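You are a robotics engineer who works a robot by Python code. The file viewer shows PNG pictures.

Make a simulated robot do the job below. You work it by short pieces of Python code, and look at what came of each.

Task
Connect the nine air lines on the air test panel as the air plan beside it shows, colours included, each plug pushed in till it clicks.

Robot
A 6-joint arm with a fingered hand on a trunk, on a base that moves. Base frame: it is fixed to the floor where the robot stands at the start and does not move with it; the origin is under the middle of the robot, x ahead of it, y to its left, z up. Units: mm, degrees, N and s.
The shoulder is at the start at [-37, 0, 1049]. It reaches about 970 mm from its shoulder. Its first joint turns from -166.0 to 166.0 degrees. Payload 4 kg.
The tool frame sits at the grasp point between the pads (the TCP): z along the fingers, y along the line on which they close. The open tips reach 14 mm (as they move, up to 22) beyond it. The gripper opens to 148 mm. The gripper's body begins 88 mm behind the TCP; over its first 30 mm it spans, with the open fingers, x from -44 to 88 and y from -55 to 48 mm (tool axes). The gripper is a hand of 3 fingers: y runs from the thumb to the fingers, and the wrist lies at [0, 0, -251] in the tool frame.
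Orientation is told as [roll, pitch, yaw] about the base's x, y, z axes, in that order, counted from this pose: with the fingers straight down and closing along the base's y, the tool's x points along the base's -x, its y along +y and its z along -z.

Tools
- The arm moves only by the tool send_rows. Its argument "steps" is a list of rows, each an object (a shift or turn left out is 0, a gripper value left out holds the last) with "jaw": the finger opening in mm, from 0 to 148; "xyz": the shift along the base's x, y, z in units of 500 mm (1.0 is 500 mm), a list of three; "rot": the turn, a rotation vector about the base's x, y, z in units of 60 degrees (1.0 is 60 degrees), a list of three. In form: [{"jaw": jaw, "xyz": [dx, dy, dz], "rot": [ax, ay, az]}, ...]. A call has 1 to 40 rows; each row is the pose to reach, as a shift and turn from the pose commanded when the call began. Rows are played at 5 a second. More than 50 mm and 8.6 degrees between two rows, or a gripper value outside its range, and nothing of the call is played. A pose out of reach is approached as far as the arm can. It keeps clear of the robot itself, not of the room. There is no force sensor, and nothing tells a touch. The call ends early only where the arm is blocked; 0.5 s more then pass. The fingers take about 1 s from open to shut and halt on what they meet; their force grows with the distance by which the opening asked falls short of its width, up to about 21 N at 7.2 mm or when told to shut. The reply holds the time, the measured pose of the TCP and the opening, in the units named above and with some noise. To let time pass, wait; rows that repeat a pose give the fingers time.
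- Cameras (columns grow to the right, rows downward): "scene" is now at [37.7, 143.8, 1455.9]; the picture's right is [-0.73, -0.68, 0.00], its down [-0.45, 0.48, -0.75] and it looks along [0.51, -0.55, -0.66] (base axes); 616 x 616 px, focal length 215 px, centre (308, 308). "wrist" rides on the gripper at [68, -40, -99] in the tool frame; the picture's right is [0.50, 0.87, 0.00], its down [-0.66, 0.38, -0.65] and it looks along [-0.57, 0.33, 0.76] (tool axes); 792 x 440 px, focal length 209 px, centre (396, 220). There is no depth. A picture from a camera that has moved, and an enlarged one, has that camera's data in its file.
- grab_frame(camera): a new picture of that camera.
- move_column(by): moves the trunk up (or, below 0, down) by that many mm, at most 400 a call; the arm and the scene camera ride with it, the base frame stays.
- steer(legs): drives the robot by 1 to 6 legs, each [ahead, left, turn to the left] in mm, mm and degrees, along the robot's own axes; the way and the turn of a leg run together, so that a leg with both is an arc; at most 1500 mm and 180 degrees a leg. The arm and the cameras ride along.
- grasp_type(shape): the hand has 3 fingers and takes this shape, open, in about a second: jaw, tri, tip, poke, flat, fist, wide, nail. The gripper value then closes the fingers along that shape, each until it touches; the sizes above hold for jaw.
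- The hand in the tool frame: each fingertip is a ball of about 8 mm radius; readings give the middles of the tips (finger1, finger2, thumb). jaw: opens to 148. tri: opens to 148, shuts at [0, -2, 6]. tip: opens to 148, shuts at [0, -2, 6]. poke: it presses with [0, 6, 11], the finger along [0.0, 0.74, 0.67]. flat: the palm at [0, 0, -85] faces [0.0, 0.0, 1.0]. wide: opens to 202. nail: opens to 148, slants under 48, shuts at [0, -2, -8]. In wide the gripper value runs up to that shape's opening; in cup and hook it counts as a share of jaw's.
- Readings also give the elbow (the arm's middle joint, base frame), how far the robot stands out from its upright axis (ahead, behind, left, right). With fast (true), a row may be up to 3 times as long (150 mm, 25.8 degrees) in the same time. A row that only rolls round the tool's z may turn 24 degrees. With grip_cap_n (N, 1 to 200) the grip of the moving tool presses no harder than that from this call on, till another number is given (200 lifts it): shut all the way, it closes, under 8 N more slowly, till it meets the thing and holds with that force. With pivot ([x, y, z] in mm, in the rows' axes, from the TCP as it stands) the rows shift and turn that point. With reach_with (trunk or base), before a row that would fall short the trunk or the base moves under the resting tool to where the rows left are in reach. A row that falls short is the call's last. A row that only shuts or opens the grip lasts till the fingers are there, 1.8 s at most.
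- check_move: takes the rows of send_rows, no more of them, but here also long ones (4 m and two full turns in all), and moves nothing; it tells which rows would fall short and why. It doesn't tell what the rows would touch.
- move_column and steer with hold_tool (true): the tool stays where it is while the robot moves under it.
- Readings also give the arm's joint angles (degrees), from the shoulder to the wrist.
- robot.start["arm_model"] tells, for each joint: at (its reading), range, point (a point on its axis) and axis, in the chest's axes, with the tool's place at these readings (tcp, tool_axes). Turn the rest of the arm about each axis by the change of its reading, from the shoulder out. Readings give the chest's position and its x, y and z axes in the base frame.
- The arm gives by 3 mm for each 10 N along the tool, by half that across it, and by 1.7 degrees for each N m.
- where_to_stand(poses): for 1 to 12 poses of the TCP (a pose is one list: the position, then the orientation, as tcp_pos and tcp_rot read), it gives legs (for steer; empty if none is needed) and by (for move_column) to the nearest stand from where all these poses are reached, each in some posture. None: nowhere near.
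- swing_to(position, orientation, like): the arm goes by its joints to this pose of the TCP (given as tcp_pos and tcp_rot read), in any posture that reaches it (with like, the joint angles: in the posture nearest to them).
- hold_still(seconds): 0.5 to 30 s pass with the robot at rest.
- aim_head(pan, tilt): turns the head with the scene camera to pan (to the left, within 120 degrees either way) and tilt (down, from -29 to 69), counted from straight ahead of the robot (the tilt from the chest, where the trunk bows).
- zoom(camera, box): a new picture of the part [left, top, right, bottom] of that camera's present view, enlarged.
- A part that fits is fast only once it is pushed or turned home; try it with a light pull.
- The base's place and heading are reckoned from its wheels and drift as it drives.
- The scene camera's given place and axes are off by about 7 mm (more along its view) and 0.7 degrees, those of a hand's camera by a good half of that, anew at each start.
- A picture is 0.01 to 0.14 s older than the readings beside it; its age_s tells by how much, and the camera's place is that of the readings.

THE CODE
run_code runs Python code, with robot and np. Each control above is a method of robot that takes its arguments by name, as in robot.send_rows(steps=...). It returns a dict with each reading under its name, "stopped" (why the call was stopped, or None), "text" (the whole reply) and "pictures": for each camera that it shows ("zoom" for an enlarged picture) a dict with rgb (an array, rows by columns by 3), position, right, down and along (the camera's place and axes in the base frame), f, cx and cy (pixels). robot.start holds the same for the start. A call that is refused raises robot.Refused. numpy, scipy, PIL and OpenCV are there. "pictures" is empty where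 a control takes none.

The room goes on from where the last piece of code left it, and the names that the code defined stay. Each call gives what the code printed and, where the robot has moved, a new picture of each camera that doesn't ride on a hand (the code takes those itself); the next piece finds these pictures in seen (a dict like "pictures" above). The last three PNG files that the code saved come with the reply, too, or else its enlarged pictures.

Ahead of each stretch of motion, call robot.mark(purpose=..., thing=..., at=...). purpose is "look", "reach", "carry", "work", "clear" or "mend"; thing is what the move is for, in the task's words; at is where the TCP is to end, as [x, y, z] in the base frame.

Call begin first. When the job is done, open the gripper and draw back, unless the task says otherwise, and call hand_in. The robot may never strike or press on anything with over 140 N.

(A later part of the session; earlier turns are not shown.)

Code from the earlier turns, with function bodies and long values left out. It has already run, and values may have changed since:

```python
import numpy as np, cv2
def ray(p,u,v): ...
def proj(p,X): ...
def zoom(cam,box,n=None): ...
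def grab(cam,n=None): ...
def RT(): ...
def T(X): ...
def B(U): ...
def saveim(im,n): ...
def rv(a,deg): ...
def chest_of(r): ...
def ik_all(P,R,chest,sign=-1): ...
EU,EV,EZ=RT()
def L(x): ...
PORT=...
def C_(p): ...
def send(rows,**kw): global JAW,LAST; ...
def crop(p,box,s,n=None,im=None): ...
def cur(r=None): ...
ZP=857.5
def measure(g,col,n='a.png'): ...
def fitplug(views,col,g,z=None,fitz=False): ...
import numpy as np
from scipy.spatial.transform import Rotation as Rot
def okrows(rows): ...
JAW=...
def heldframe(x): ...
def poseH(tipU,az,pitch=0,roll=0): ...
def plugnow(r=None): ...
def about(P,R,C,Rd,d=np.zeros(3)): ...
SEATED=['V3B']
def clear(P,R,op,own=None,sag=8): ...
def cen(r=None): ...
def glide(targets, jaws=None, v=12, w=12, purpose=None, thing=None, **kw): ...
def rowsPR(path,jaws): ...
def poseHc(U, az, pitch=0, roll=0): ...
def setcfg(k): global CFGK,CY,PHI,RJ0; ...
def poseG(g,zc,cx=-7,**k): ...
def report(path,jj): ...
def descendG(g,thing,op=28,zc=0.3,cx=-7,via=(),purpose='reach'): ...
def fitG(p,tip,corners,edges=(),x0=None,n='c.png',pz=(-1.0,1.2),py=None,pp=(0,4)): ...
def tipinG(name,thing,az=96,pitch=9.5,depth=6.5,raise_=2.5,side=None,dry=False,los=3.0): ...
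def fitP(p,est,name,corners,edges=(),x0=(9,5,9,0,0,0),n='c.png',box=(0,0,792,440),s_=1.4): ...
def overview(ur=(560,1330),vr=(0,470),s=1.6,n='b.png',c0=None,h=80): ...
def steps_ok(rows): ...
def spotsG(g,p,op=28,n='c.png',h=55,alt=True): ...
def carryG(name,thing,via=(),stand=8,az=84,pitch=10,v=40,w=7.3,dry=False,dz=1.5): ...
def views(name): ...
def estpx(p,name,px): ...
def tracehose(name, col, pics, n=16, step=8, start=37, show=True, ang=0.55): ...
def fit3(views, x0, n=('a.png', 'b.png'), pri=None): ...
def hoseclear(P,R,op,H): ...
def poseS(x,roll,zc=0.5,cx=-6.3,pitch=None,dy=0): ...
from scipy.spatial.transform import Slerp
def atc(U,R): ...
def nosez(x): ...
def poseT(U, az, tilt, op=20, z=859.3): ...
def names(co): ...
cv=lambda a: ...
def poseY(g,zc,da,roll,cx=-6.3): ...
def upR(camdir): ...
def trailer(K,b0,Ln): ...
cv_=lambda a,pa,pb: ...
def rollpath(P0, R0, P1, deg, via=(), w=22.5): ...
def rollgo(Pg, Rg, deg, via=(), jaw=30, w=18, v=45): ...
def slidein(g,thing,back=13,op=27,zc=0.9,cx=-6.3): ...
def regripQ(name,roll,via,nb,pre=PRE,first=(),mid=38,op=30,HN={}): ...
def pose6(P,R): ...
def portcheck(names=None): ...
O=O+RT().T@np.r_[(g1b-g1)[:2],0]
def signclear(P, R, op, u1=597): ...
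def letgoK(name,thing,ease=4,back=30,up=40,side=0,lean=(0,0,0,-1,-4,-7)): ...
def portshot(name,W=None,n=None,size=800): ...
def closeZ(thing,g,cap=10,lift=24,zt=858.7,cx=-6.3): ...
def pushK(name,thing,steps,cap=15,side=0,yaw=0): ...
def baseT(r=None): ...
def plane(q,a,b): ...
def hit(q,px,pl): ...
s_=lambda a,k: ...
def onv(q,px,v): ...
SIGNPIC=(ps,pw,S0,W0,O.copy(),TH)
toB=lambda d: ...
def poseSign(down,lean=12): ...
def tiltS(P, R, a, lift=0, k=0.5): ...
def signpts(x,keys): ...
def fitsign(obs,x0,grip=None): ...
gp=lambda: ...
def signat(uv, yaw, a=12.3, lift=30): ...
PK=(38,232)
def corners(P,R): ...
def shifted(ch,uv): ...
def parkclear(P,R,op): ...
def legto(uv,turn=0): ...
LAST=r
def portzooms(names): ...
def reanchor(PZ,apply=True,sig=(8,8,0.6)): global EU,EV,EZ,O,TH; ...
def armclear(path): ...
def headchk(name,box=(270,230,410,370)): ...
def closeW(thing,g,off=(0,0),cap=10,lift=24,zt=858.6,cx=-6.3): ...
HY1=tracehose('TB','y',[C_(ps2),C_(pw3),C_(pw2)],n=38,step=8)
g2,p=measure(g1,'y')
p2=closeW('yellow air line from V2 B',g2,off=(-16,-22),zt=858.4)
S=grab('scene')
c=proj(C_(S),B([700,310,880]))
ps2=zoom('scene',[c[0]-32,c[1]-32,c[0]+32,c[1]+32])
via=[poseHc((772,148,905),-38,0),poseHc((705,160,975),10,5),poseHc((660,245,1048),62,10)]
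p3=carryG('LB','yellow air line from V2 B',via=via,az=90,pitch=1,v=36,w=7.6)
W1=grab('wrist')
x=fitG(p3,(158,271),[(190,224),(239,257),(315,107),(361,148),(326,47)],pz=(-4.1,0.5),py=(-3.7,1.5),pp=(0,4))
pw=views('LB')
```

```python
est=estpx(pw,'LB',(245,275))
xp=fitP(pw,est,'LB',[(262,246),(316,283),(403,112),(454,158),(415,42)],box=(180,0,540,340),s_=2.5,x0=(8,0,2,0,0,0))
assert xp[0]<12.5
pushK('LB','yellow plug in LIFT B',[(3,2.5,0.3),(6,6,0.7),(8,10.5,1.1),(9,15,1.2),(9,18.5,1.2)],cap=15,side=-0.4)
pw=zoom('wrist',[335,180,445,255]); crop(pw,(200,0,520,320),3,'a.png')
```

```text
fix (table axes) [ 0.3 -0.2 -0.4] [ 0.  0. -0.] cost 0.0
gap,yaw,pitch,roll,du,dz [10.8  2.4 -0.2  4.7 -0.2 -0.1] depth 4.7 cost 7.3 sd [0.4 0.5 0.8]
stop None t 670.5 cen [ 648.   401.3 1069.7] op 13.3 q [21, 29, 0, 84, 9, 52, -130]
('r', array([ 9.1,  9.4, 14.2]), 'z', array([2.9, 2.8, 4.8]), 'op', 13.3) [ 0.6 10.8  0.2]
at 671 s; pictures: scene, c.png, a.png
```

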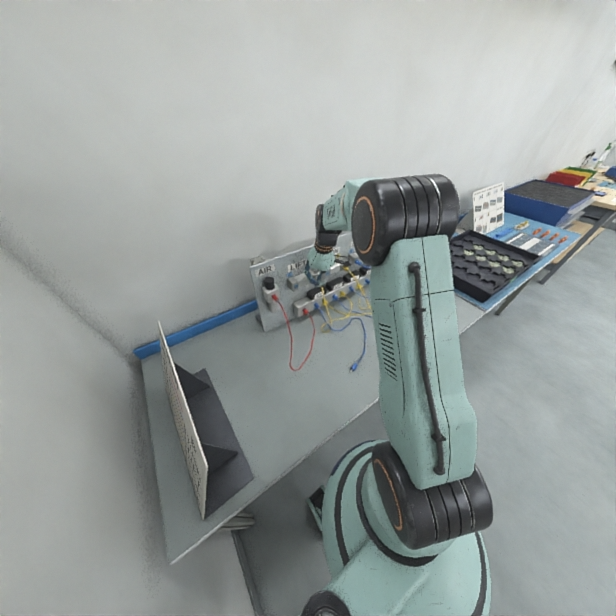

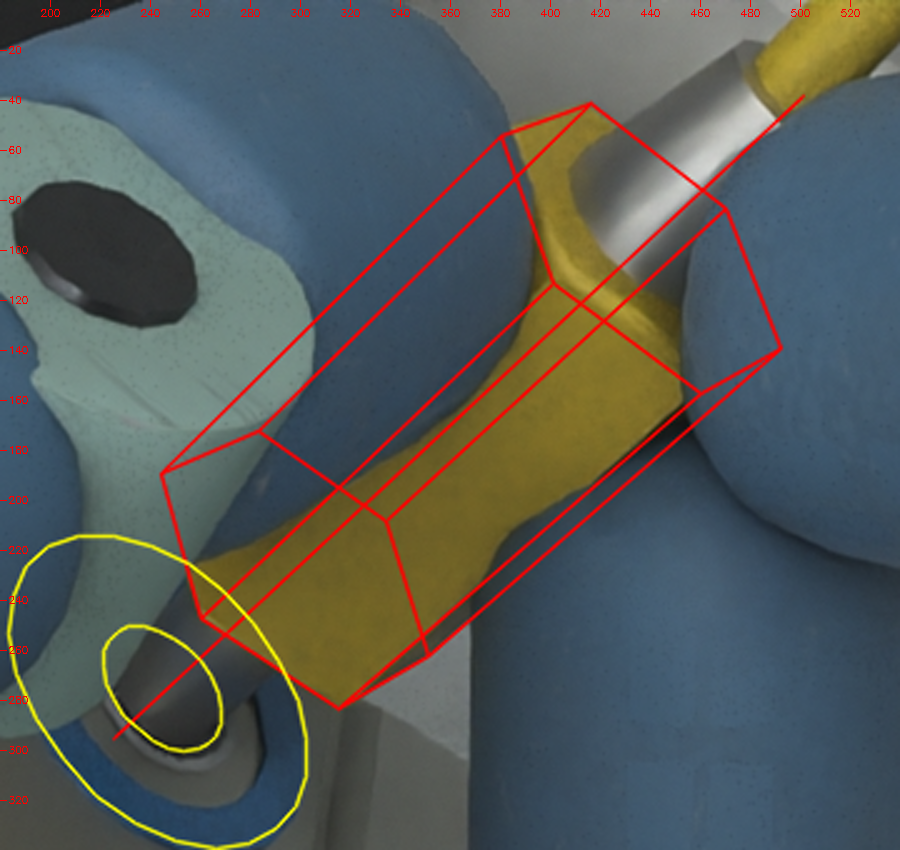

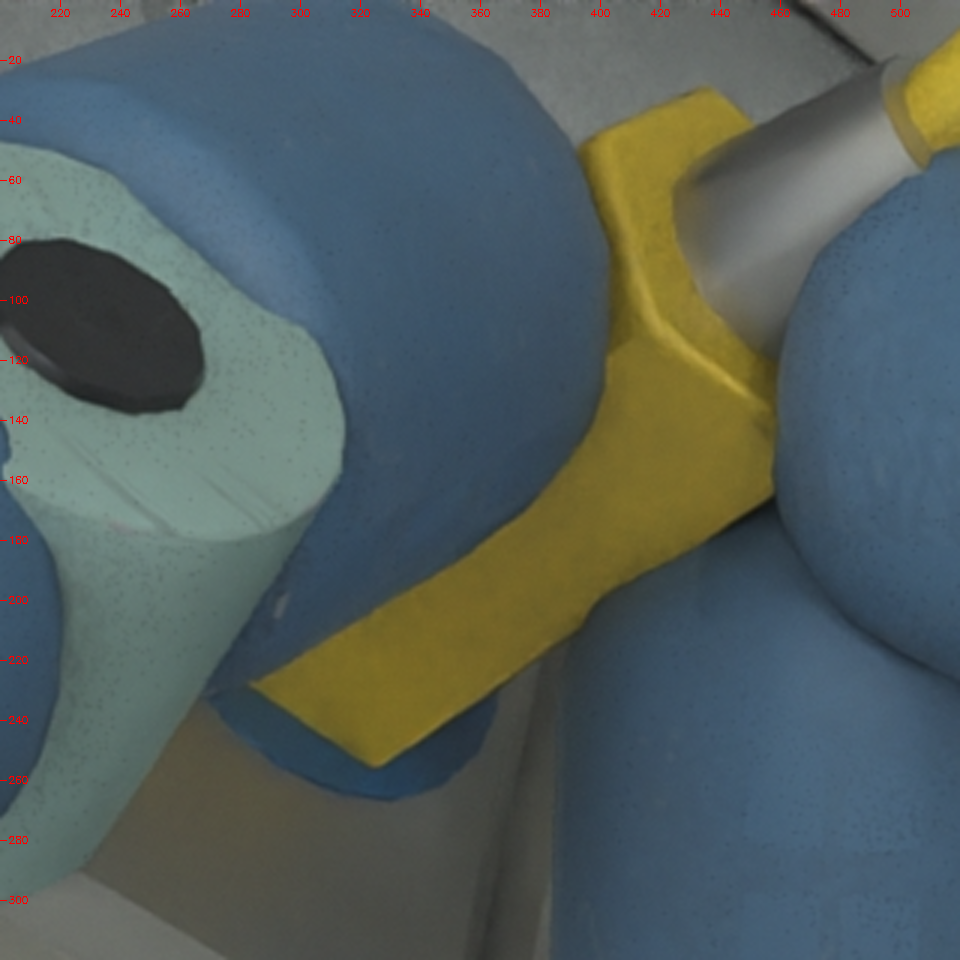

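```python
pushK('LB','yellow plug in LIFT B',[(0.2,1.8,-0.2),(0.3,3.2,-0.4)],cap=15)
pw=zoom('wrist',[335,180,445,255]); crop(pw,(240,150,420,300),5,'a.png')
```

```text
stop None t 671.2 cen [ 648.1  404.  1071.9] op 12.9 q [21, 29, 0, 84, 9, 52, -130]
('r', array([12.3,  9.9, 13.1]), 'z', array([4.1, 2.7, 5. ]), 'op', 12.9) [0.2 2.7 2.2]
at 671 s; pictures: scene, a.png
```

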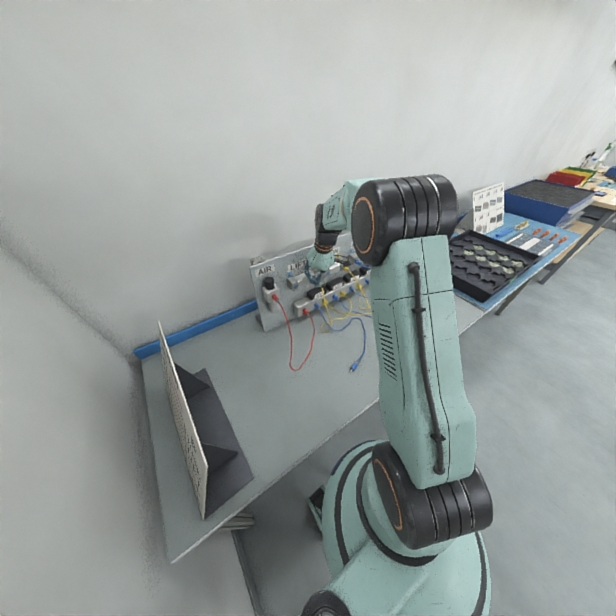

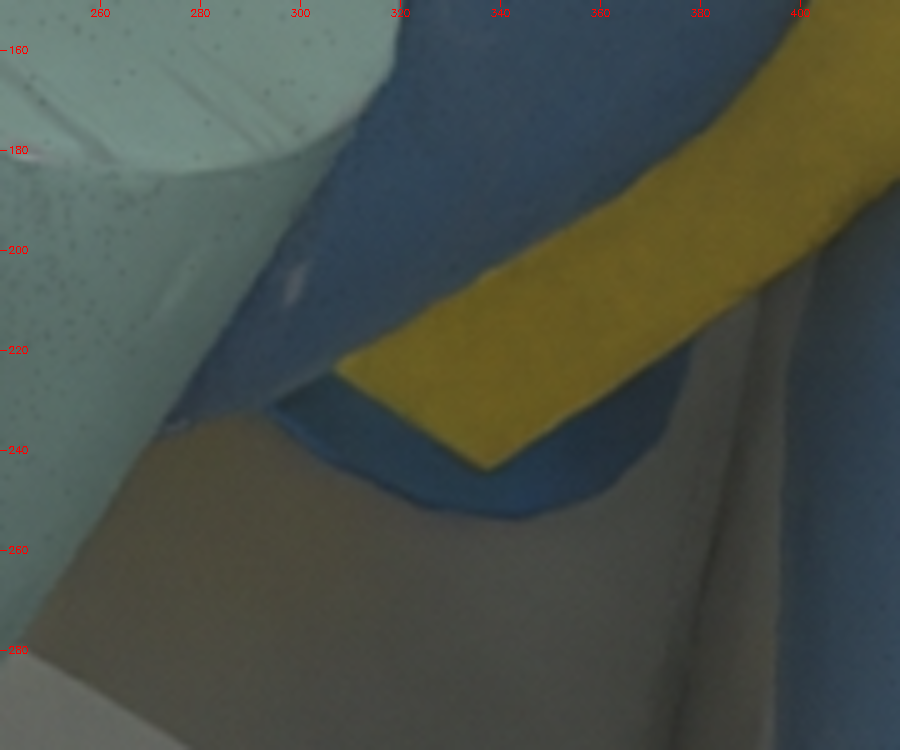

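```python
def letgoM(name,thing,back=42,up=34,side=0):
    P,R=cur(); Cb=B(cen()); robot.mark(purpose='clear',thing=thing,at=L(P-EV*back+EZ*up+EU*side))
    path=[about(P,R,Cb,rv(EU,a),-EV*b+EZ*c+EU*side*s) for a,b,c,s in ((0,3,0,0),(0,6,0.5,0),(0,9.5,3,0),(-1,16,10,0.1),(-4,back*0.7,up*0.66,0.55),(-7,back,up,1))]; js=[JAW,19,24,29,32,32]
    print([float(clear(a,b,j)['panel']) for (a,b),j in zip(path,js)]); send(rowsPR(path,js))
    SEATED.append(name) if isinstance(SEATED,list) else SEATED.add(name)
letgoM('LB','yellow plug in LIFT B')
W1=grab('wrist'); portshot('LB',W1,'a.png',600)
po=overview((430,1130),(40,470),1.7,'b.png',h=70)
S=grab('scene'); c=proj(C_(S),B([720,300,920])); ps2=zoom('scene',[c[0]-45,c[1]-45,c[0]+45,c[1]+45]); crop(ps2,(0,0,616,616),1.6,'c.png')
```

```text
[-1.4, -3.0, -0.3, 6.9, 22.8, 38.6]
stop None t 672.8 cen [ 646.   372.6 1105. ] op 32.5 q [21, 26, 0, 83, 5, 62, -127]
at 673 s; pictures: scene, a.png, b.png, c.png
```

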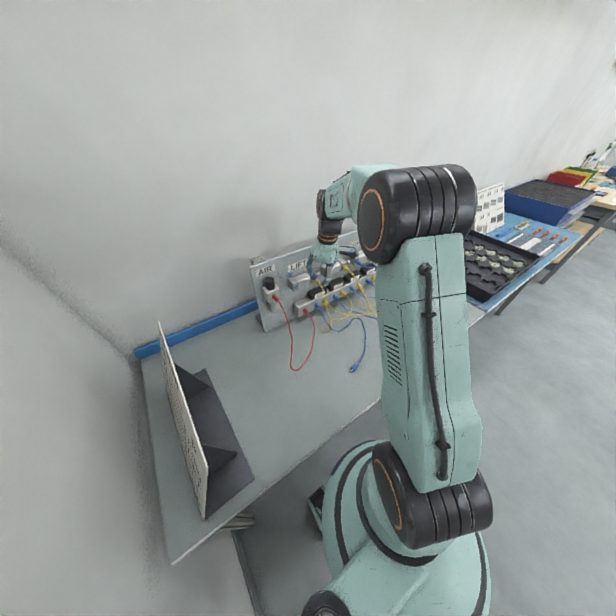

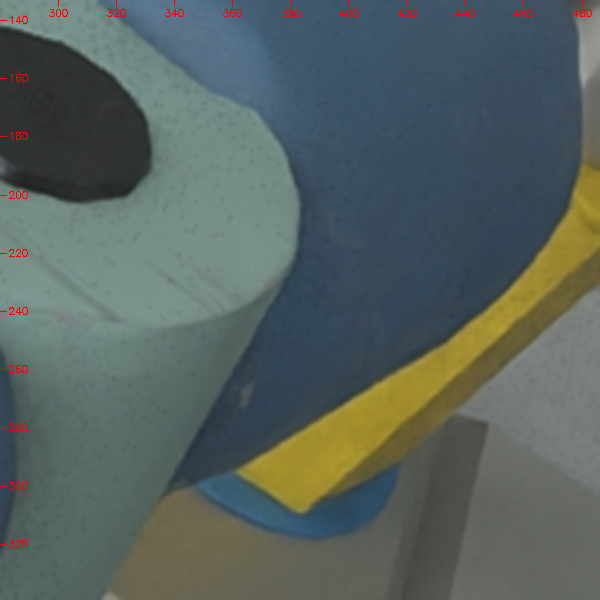

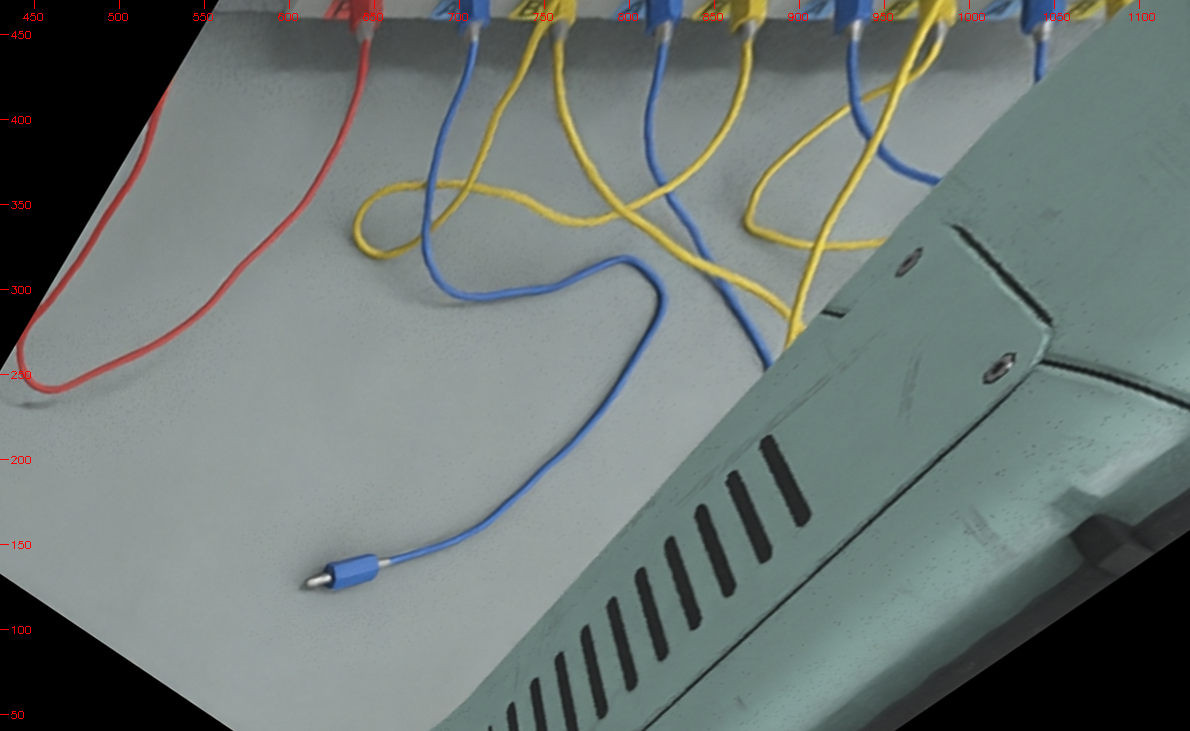

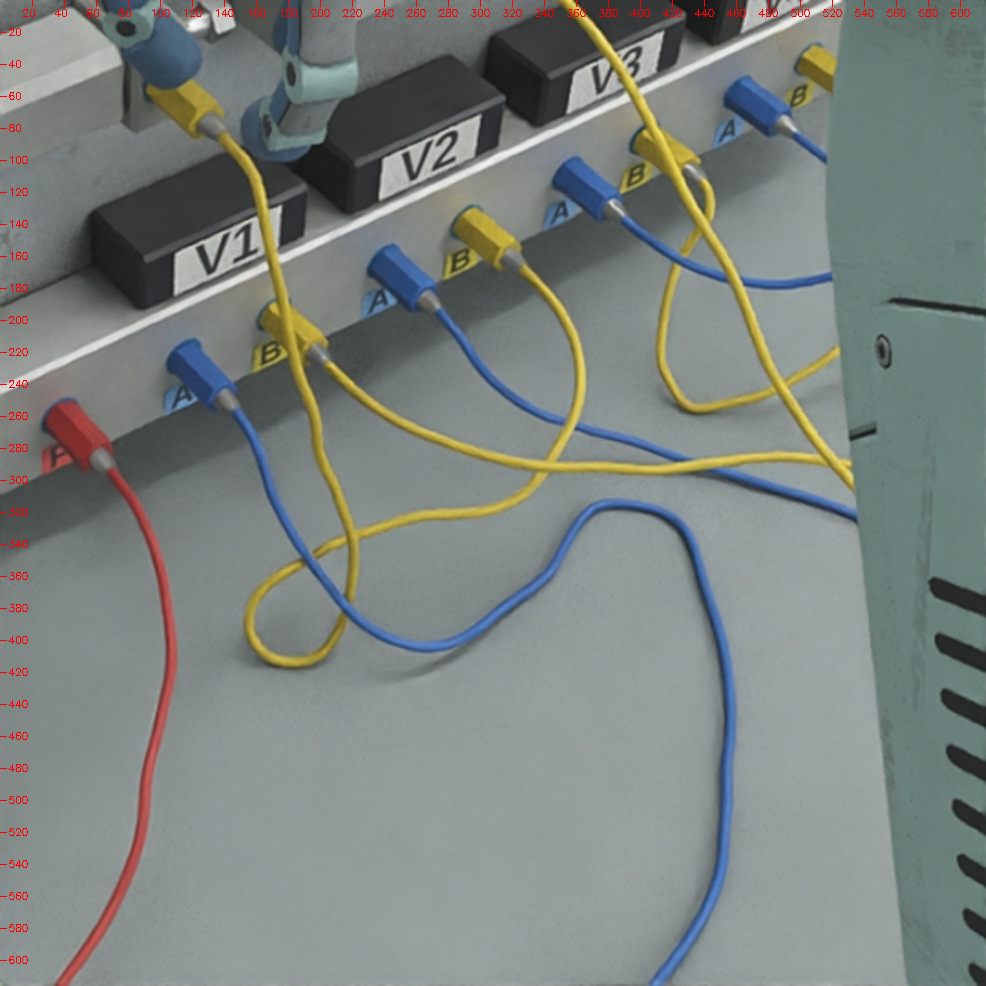

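```python
COL='b'; setcfg('D')
c=proj(C_(S),B([638,133,ZP])); ph=zoom('scene',[c[0]-18,c[1]-18,c[0]+18,c[1]+18]); xg,e=fitplug([C_(ph)],'b',(638,133,196)); print(xg,e); g=xg[:3]
pw2=zoom('wrist',[270,0,630,200]); HY2=tracehose('LB','y',[C_(ps2),C_(pw2)],n=24,step=8,show=False); print(HY2[::4].round(0))
for zc in (46,20,0.9): print(zc,ik_all(*poseG(g,zc,-6.3),chest_of(LAST),1).round(0))
Pg,Rg=poseG(g,46,-6.3); e=Rot.from_matrix(cur()[1].T@Rg).as_rotvec(); print(np.degrees(e))
R0=cur()[1]; sl=Slerp([0,1],Rot.from_matrix([R0,Rg]))
T_=[(B([648,300,1100]),sl(0.25).as_matrix()),(B([648,195,1020]),sl(0.7).as_matrix()),(B([645,145,945]),sl(0.97).as_matrix()),(Pg,Rg)]
path,jj=glide(T_,[32,31,30,30],v=42,w=7.5,dry=True); report(path,jj); rows=rowsPR(path,jj); print(okrows(rows),steps_ok(rows))
print([min(min(v) for v in hoseclear(P,R,j,{'y':HY2,'y1':HY1[:24]}).values()) for (P,R),j in zip(path,jj)])
```

```text
[634.3 131.8 194.9 857.5] 0.43
[[ 651.  385. 1066.]
 [ 648.  359. 1051.]
 [ 649.  348. 1021.]
 [ 654.  340.  990.]
 [ 658.  334.  959.]
 [ 666.  327.  929.]
 [ 668.  319.  899.]]
46 [  32.   24.  131.    8.   21. -170.]
20 [  32.   28.  131.   10.   17. -172.]
0.9 [  32.   31.  131.   11.   14. -173.]
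[ -2.4   5.3 -26.2]
10 rows {'panel': 47.1, 'cam': 159.1, 'seated': 38.3, 'table': 45.2} q [  22.   14.   87.    5.   21. -170.] [  33.   24.  131.    8.   60. -130.] end [  32.   24.  131.    8.   21. -170.]
True True
[35, 45, 67, 88, 108, 124, 122, 122, 126, 129]
at 673 s; pictures: scene, 2110_zoom.png, 2111_zoom.png
```

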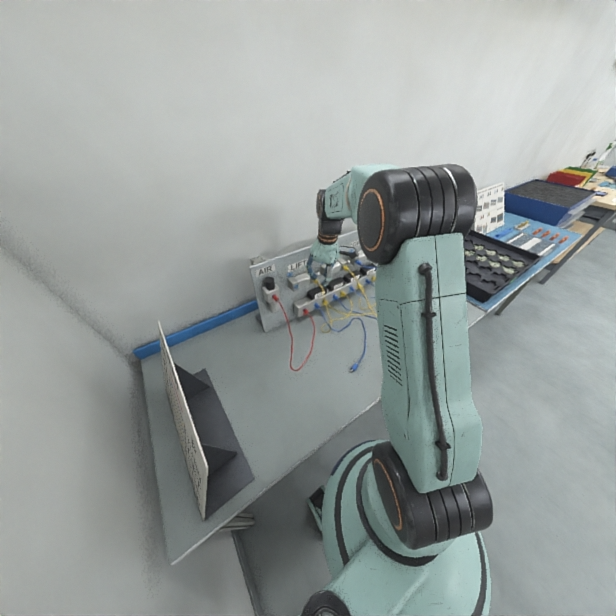

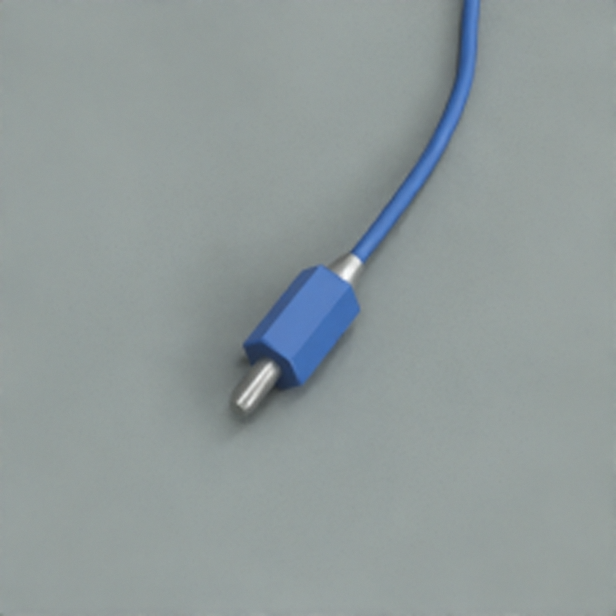

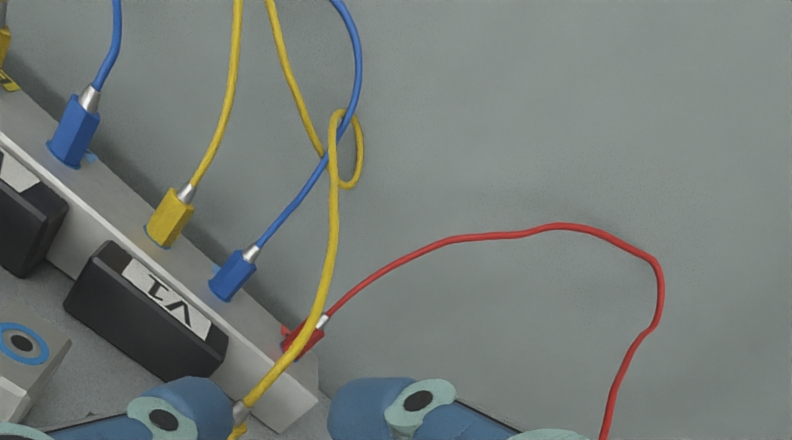

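```python
S_old=SIGNPIC[2]; print(SIGNPIC[4],O)
q=C_(S_old); o,d=ray(q,387.5,292.3); Xo=o+d*(ZP-o[2])/d[2]; t=SIGNPIC[5]; Rt=np.array([[np.sin(t),-np.cos(t),0],[np.cos(t),np.sin(t),0],[0,0,1]]); print(Rt@(Xo-SIGNPIC[4]))
crop(S_old,(340,265,410,335),12,'a.png')
ch=chest_of(LAST)
for st in ((600,-190),(610,-200),(625,-200),(640,-200)):
    setcfg('D'); a=ik_all(*poseG(g,0.9,-6.3),shifted(ch,st),1); setcfg('B'); b=ik_all(*poseG((1130,270,10),0.9,-6.3),shifted(ch,st),1)
    c=ik_all(*signat(PK,-90,0,0),shifted(ch,st),1); d=ik_all(*signat((60,232),-90,12.3,30),shifted(ch,st),1)
    print(st,*[None if x is None else x.round(0) for x in (a,b,c,d)])
setcfg('D')
```

```text
[481.6 329.9   0. ] [489.  337.8   0. ]
[1158.7  266.9  857.5]
(600, -190) [   5.   29.  136.    2.   10. -138.] [ 46.  72.  37.   4.  67. -66.] [-48.  34.  71.   3.  65. 133.] [-52.  43.  48.  -2.  84. 139.]
(610, -200) [   3.   29.  134.    1.   11. -135.] [ 45.  72.  37.   4.  67. -65.] [-48.  37.  66.   3.  67. 134.] [-52.  47.  40.  -2.  88. 139.]
(625, -200) [   1.   29.  134.    0.   11. -131.] [ 44.  69.  44.   4.  63. -64.] [-49.  39.  62.   3.  69. 135.] [-53.  51.  32.  -2.  92. 140.]
(640, -200) [  -2.   29.  134.   -1.   11. -128.] [ 43.  66.  50.   4.  60. -63.] [-50.  41.  58.   2.  71. 136.] None
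at 673 s; pictures: a.png
```

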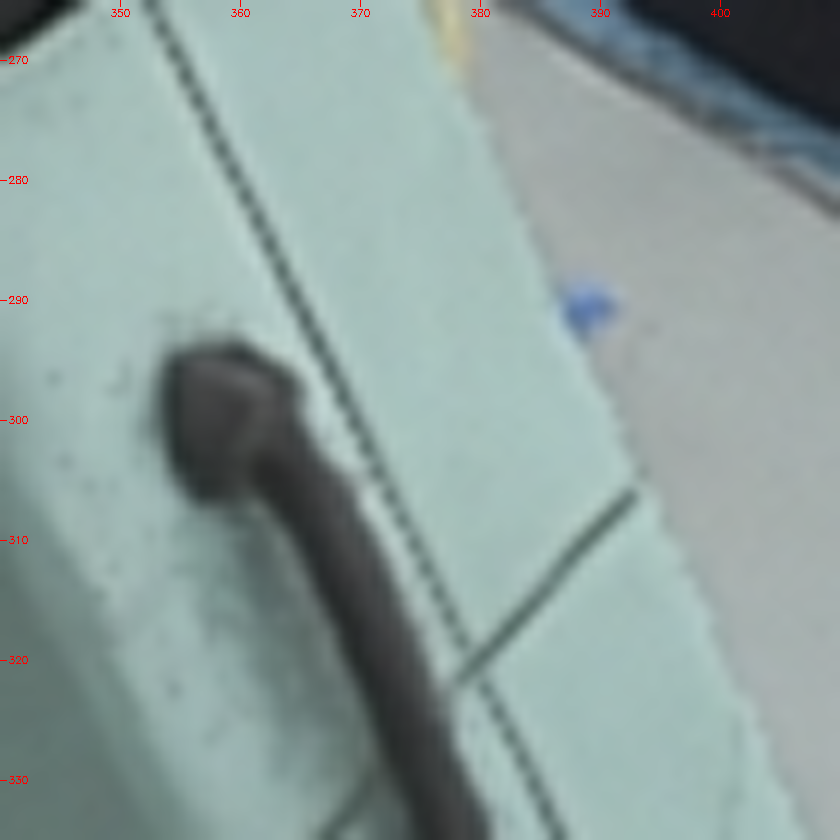

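```python
Rg2=rv(EZ,-10)@Rg; sl=Slerp([0,1],Rot.from_matrix([R0,Rg2])); Pg2=Pg+EZ*12
T_=[(B([648,300,1100]),sl(0.25).as_matrix()),(B([648,195,1020]),sl(0.7).as_matrix()),(B([645,145,950]),sl(0.97).as_matrix()),(Pg2,Rg2)]
path,jj=glide(T_,[32,31,30,30],v=42,w=7.5,dry=True); report(path,jj); rows=rowsPR(path,jj); assert okrows(rows) and steps_ok(rows)
robot.mark(purpose='reach',thing='blue air line from V1 A',at=L(poseG(g,1,-6.3)[0])); send(rows)
leg=legto((675,-202)); print(leg)
r=robot.steer(legs=[leg],hold_tool=True); LAST=r; print(r['stopped'],baseT(),T(cur()[0]),r['t'],T(r['chest position']),r['joint angles'])
PZ=portzooms(['LA','TA'])
W1=grab('wrist'); saveim(cv2.resize(W1['rgb'],None,fx=1.6,fy=1.6,interpolation=cv2.INTER_CUBIC),'b.png')
```

```text
10 rows {'panel': 46.3, 'cam': 159.1, 'seated': 37.7, 'table': 57.2} q [  22.   14.   87.    5.   22. -159.] [  33.   23.  131.    7.   60. -130.] end [  32.   22.  131.    7.   22. -159.]
stop None t 675.3 cen [640.  136.6 913. ] op 31.1 q [33, 23, 0, 131, 8, 22, -159]
[-37.45581302065477, -242.70132763312395, 0.0]
None (array([ 674.4, -203.3]), np.float64(88.11720381077328)) [639.2 136.5 918.4] 680.7 [ 673.2 -242.5 1160.9] [-7.5, 20.4, 0.0, 134.1, -1.6, 20.5, -111.4]
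LA [ 6.2 -0.  -0.2] 0.81 0.72
TA [ 6.6 -0.  -0.6] 0.81 0.76
at 681 s; pictures: scene, b.png
```

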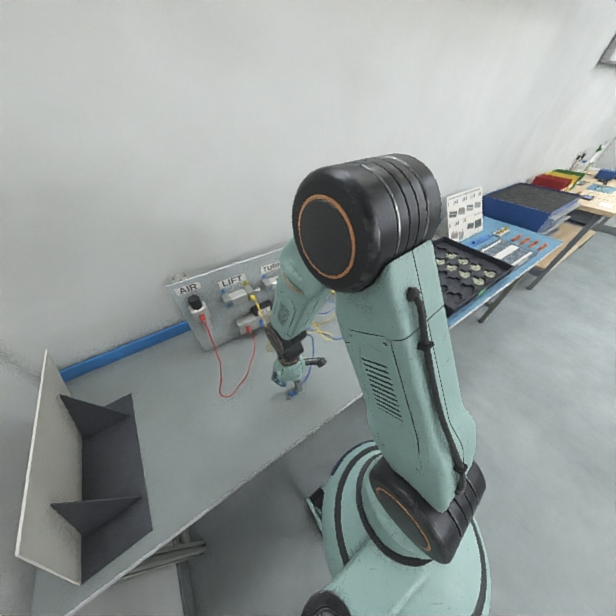

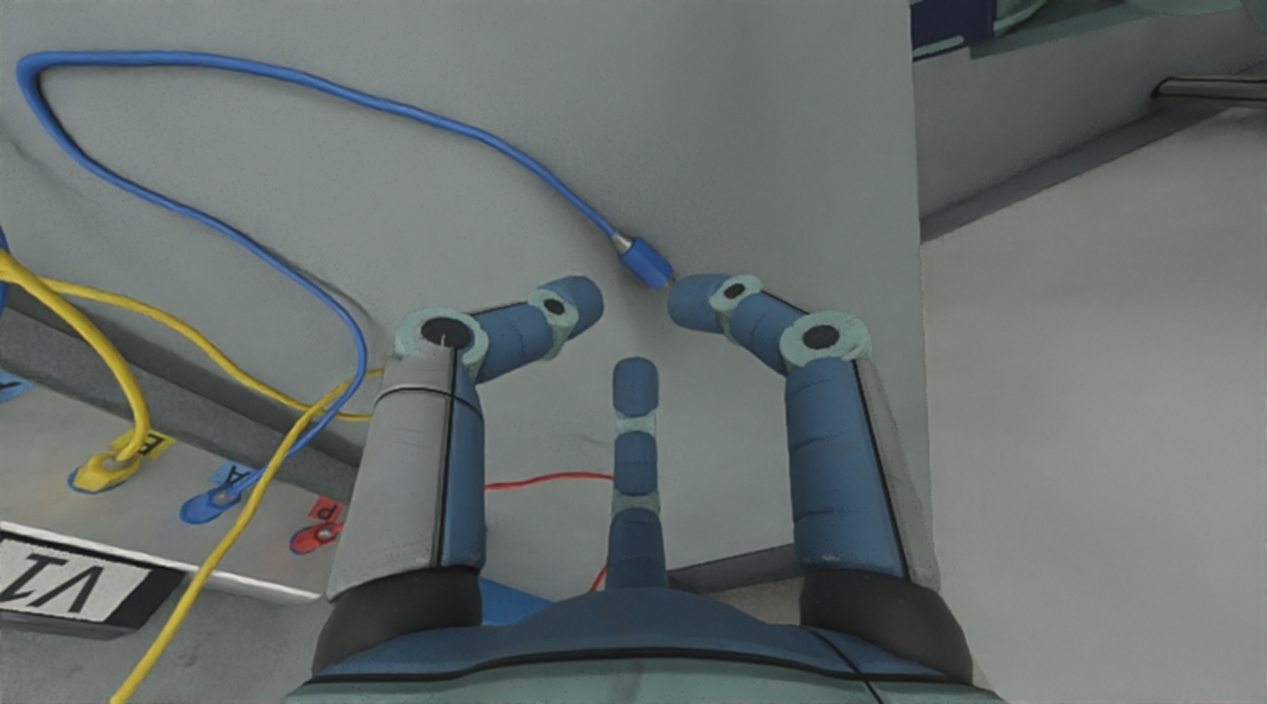

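```python
reanchor(PZ,sig=(8,8,0.35)); print(baseT())
g1,p=measure(g,'b'); spotsG(g1,p,27)
for zc in (20,0.9): print(zc,ik_all(*poseG(g1,zc,-6.3),chest_of(LAST),1).round(0))
```

```text
shift [ 4.7 -0.5 -0.1] cost 0.3 sd [2.5 0.4 0.2]
(array([ 669.7, -202.7]), np.float64(88.25470956278406))
plug [631.8 130.7 195.1 857.5] 0.12
20 [  -7.   26.  134.   -3.   15. -121.]
0.9 [  -7.   29.  134.   -3.   12. -120.]
at 681 s; pictures: a.png, c.png
```

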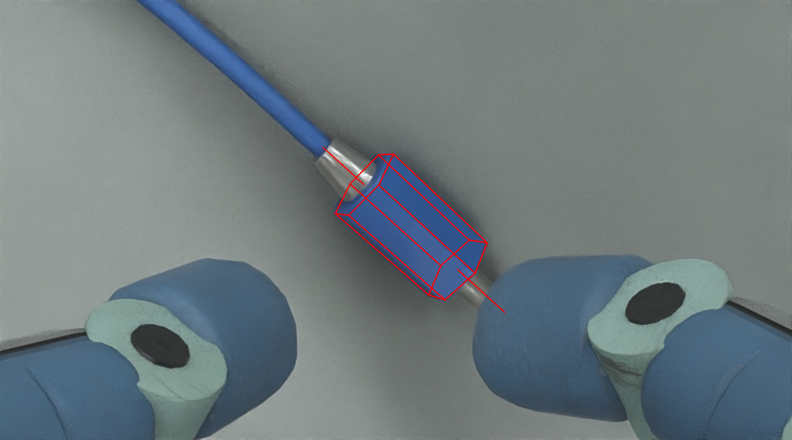

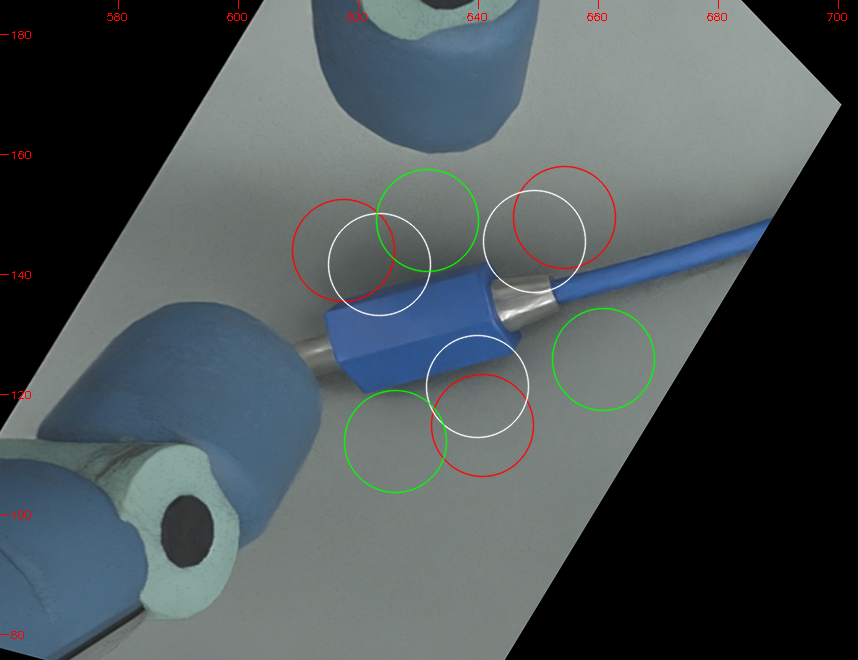

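```python
descendG(g1,'blue air line from V1 A',op=27,zc=0.9,cx=-6.3)
g2,p=measure(g1,'b')
```

```text
5 rows {'panel': 242.1, 'cam': 300.6, 'seated': 99.0, 'table': 0.1} q [  -7.   21.  134.   -3.   12. -121.] [  -7.   29.  134.   -2.   19. -115.] end [  -7.   29.  134.   -3.   12. -120.]
stop None t 682.0 cen [636.4 137.1 858.5] op 29.2 q [-7, 29, 0, 134, -4, 12, -120]
('r', array([21.1, 21.8, 22.4]), 'z', array([4.5, 5.7, 6.1]), 'op', 29.2) [859.1 857.7 857.4]
plug [630.6 132.5 194.5 857.5] 0.14
at 682 s; pictures: scene, a.png
```

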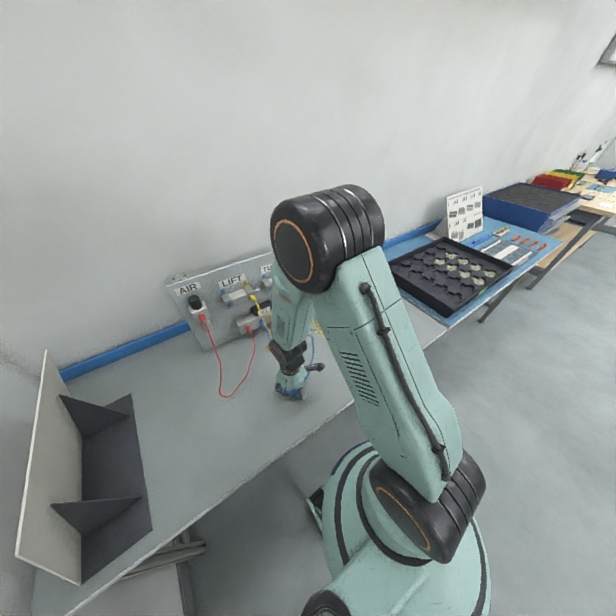

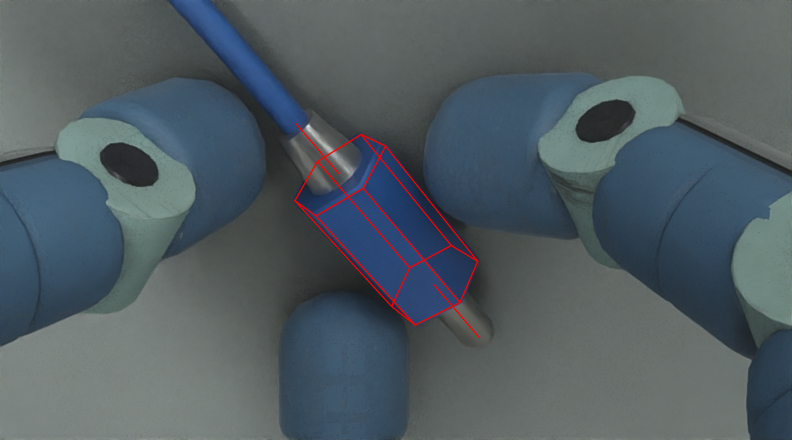

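```python
p2=closeW('blue air line from V1 A',g2,off=(0,0),zt=858.4)
```

```text
shift [0. 0. 0.]
stop None t 682.9 cen [636.1 137.3 859.5] op 18.2 q [-7, 29, 0, 134, -4, 12, -119]
('r', array([18.6, 16.2, 14.6]), 'z', array([5.5, 4.5, 5.9]), 'op', 18.2) [859.  859.9 858.7]
stop None t 684.7 cen [636.4 137.2 882.1] op 14.5 q [-7, 26, 0, 134, -3, 15, -121]
('r', array([15. , 10. , 10.9]), 'z', array([5.3, 2.9, 4.1]), 'op', 14.5) [array([ 2.2, 14.8,  0.5]), array([ 5.8, -8.2,  2.9]), array([-10.3,  -3.7,   1.7])]
at 685 s; pictures: scene, a.png
```

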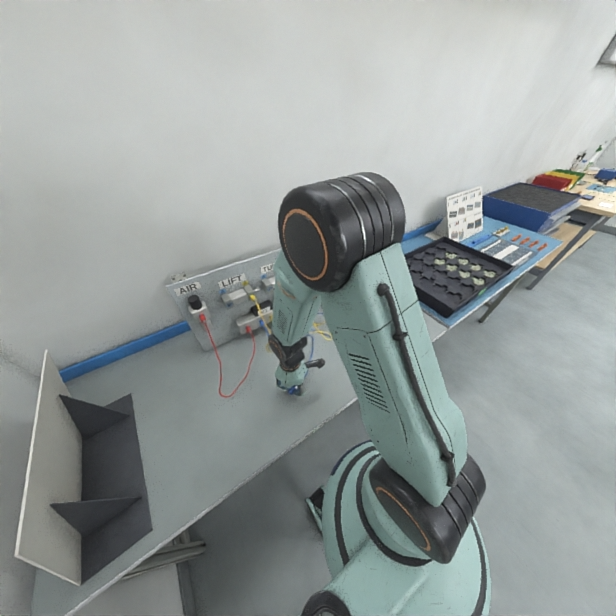

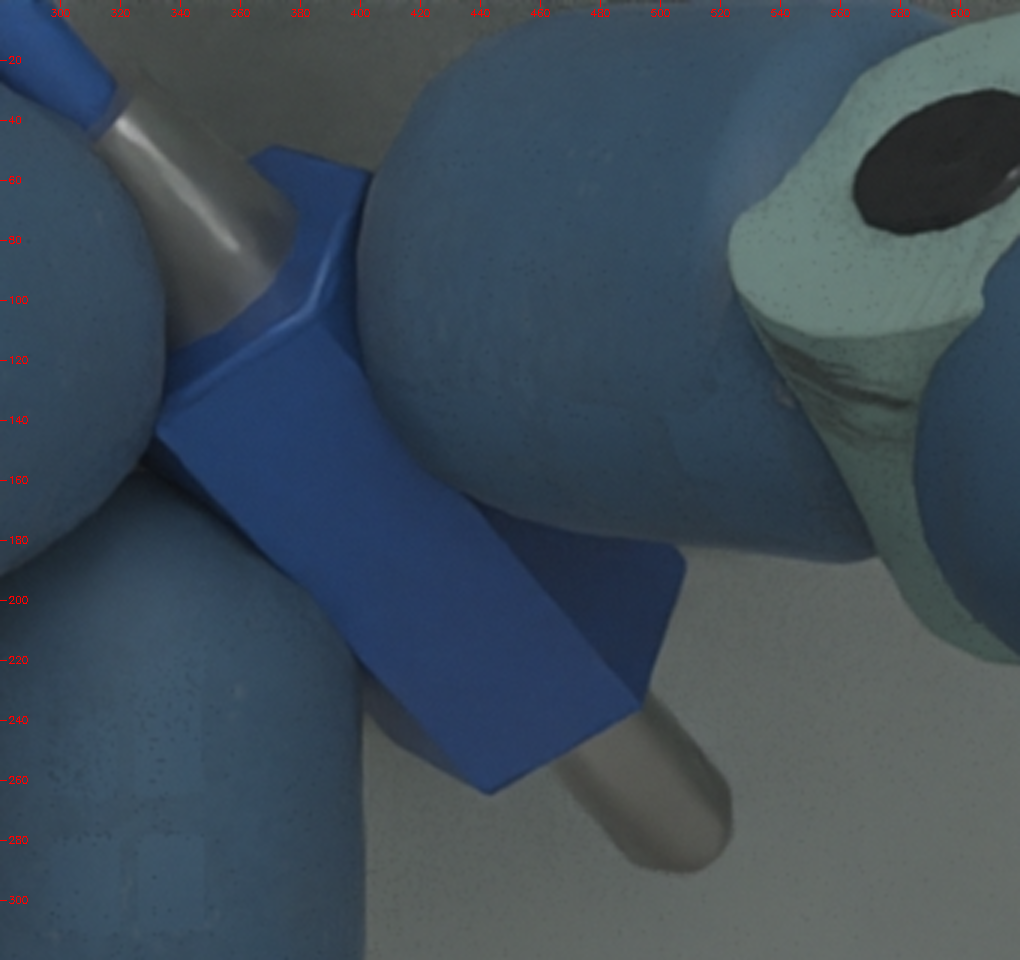

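```python
x=fitG(p2,(517,286),[(443,265),(494,236),(509,187),(331,143),(385,104),(371,48),(403,57)],pz=(-3,1.2),py=(4.2,1.5),pp=(0,4)); HT,HR=heldframe(x); print(plugnow())
via=[poseHc((638,148,940),178,3),poseHc((672,205,1025),135,8),poseHc((710,295,1062),100,9)]
path,jj=glide(via+[poseH(PORT['TA']+[0,-8,1.5],90,1)],v=36,w=7.6,dry=True); print([min(min(v) for v in hoseclear(P,R,14,{'y':HY2,'y1':HY1[:24]}).values()) for P,R in path])
p3=carryG('TA','blue air line from V1 A',via=via,az=90,pitch=1,v=36,w=7.6)
```

```text
in hand [ 8.9  3.7 -2.7 -0.   0.8 -6.4] tip [36.9  3.7 -2.3] cost 27.8
(array([601.8, 124. , 879. ]), np.float64(-164.9), np.float64(0.9))
[134, 126, 122, 121, 121, 118, 113, 108, 104, 101, 99, 94, 81, 64, 44, 37, 35]
17 rows {'panel': 10.6, 'cam': 124.6, 'seated': 35.8, 'table': 39.1} q [  -6.    9.   76.   -0.   18. -120.] [  5.  33. 134.  10.  66. -29.] end [  4.  33.  76.   0.  66. -29.]
tip v max 414.0
stop None t 688.7 cen [ 725.6  376.4 1071.3] op 14.3 q [4, 33, 0, 76, 0, 66, -29]
('r', array([15. , 10. , 10.7]), 'z', array([5.3, 2.9, 4.5]), 'op', 14.3)
TA [-2.7  0.   1.4] 0.87 0.6
LA [-0.7 -0.   1.6] 0.85 0.47
fix (table axes) [ 1.2 -1.5 -0.4] [-0.  0.  0.] cost 0.5
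(array([ 721.4,  411.6, 1066.9]), np.float64(89.9), np.float64(0.9))
at 689 s; pictures: scene, c.png, a.png, b.png
```

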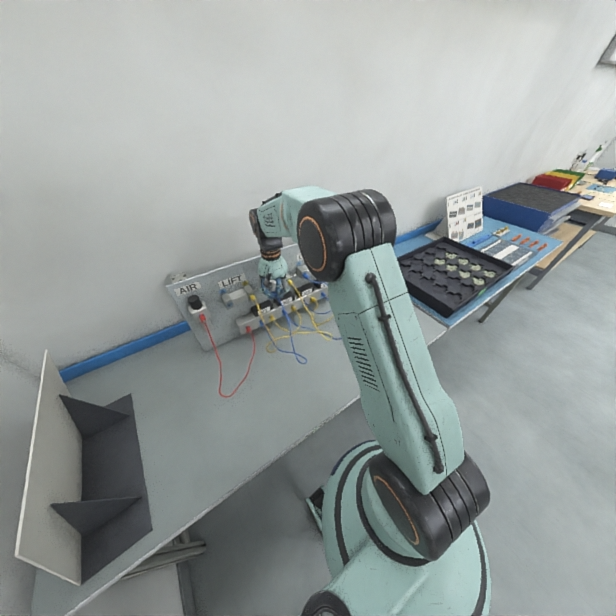

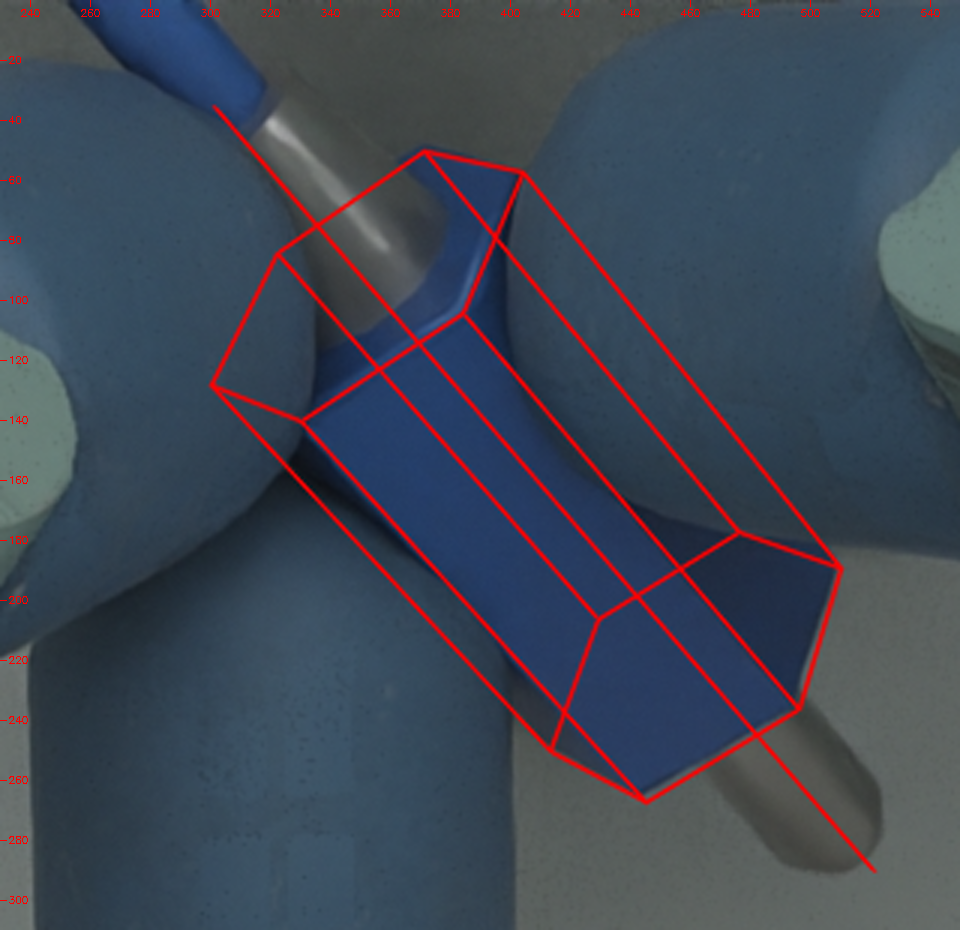

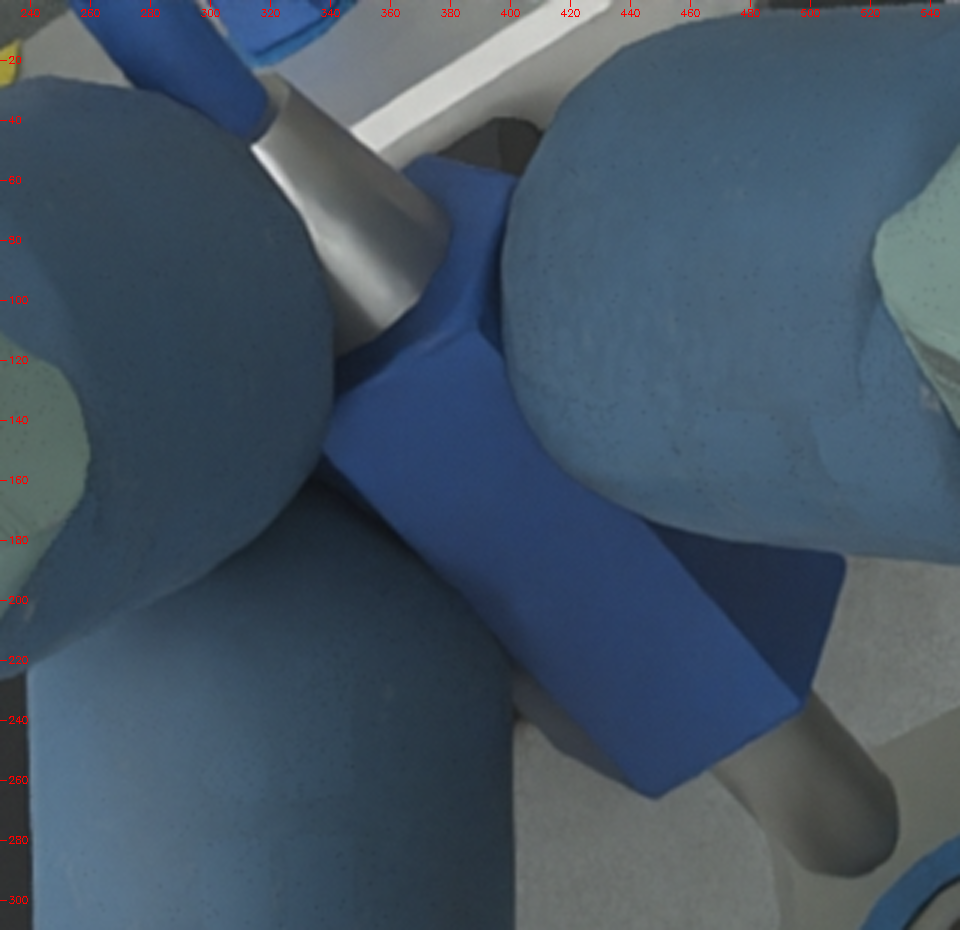

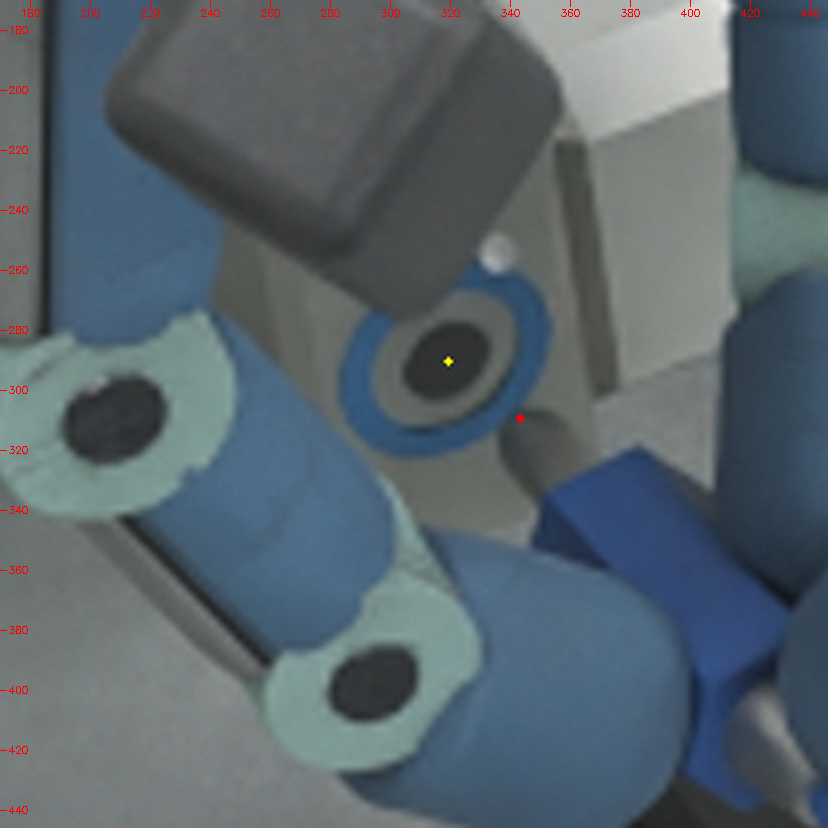

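```python
x=fitG(p3,(522,287),[(448,267),(498,236),(512,187),(337,147),(389,109),(372,51),(403,59)],pz=(-3.2,0.6),py=(4.2,1.5),pp=(0,4)); HT,HR=heldframe(x); print(plugnow())
tipinG('TA','blue air line from V1 A',az=89.5,pitch=3,depth=6.5,raise_=0.8)
pw=views('TA')
```

```text
in hand [ 9.6  3.8 -2.9  0.6 -0.  -7.7] tip [37.6  4.  -2.9] cost 35.5
(array([ 721.1,  412.3, 1066.3]), np.float64(90.5), np.float64(0.0))
sight [ 0.3  0.7 -0.7] (np.float64(2.3), np.float64(-0.2), np.float64(18.6)) from [ 0.7 -9.5  0.6]
stop None t 690.6 cen [ 722.5  391.4 1068.7] op 14.2 q [4, 33, 0, 76, 1, 63, -28]
('r', array([15. ,  9.1, 10.7]), 'z', array([5.3, 3.3, 4.5]), 'op', 14.2) (array([ 719.1,  429.2, 1067. ]), np.float64(89.6), np.float64(2.9))
at 691 s; pictures: scene, c.png, a.png, b.png
```

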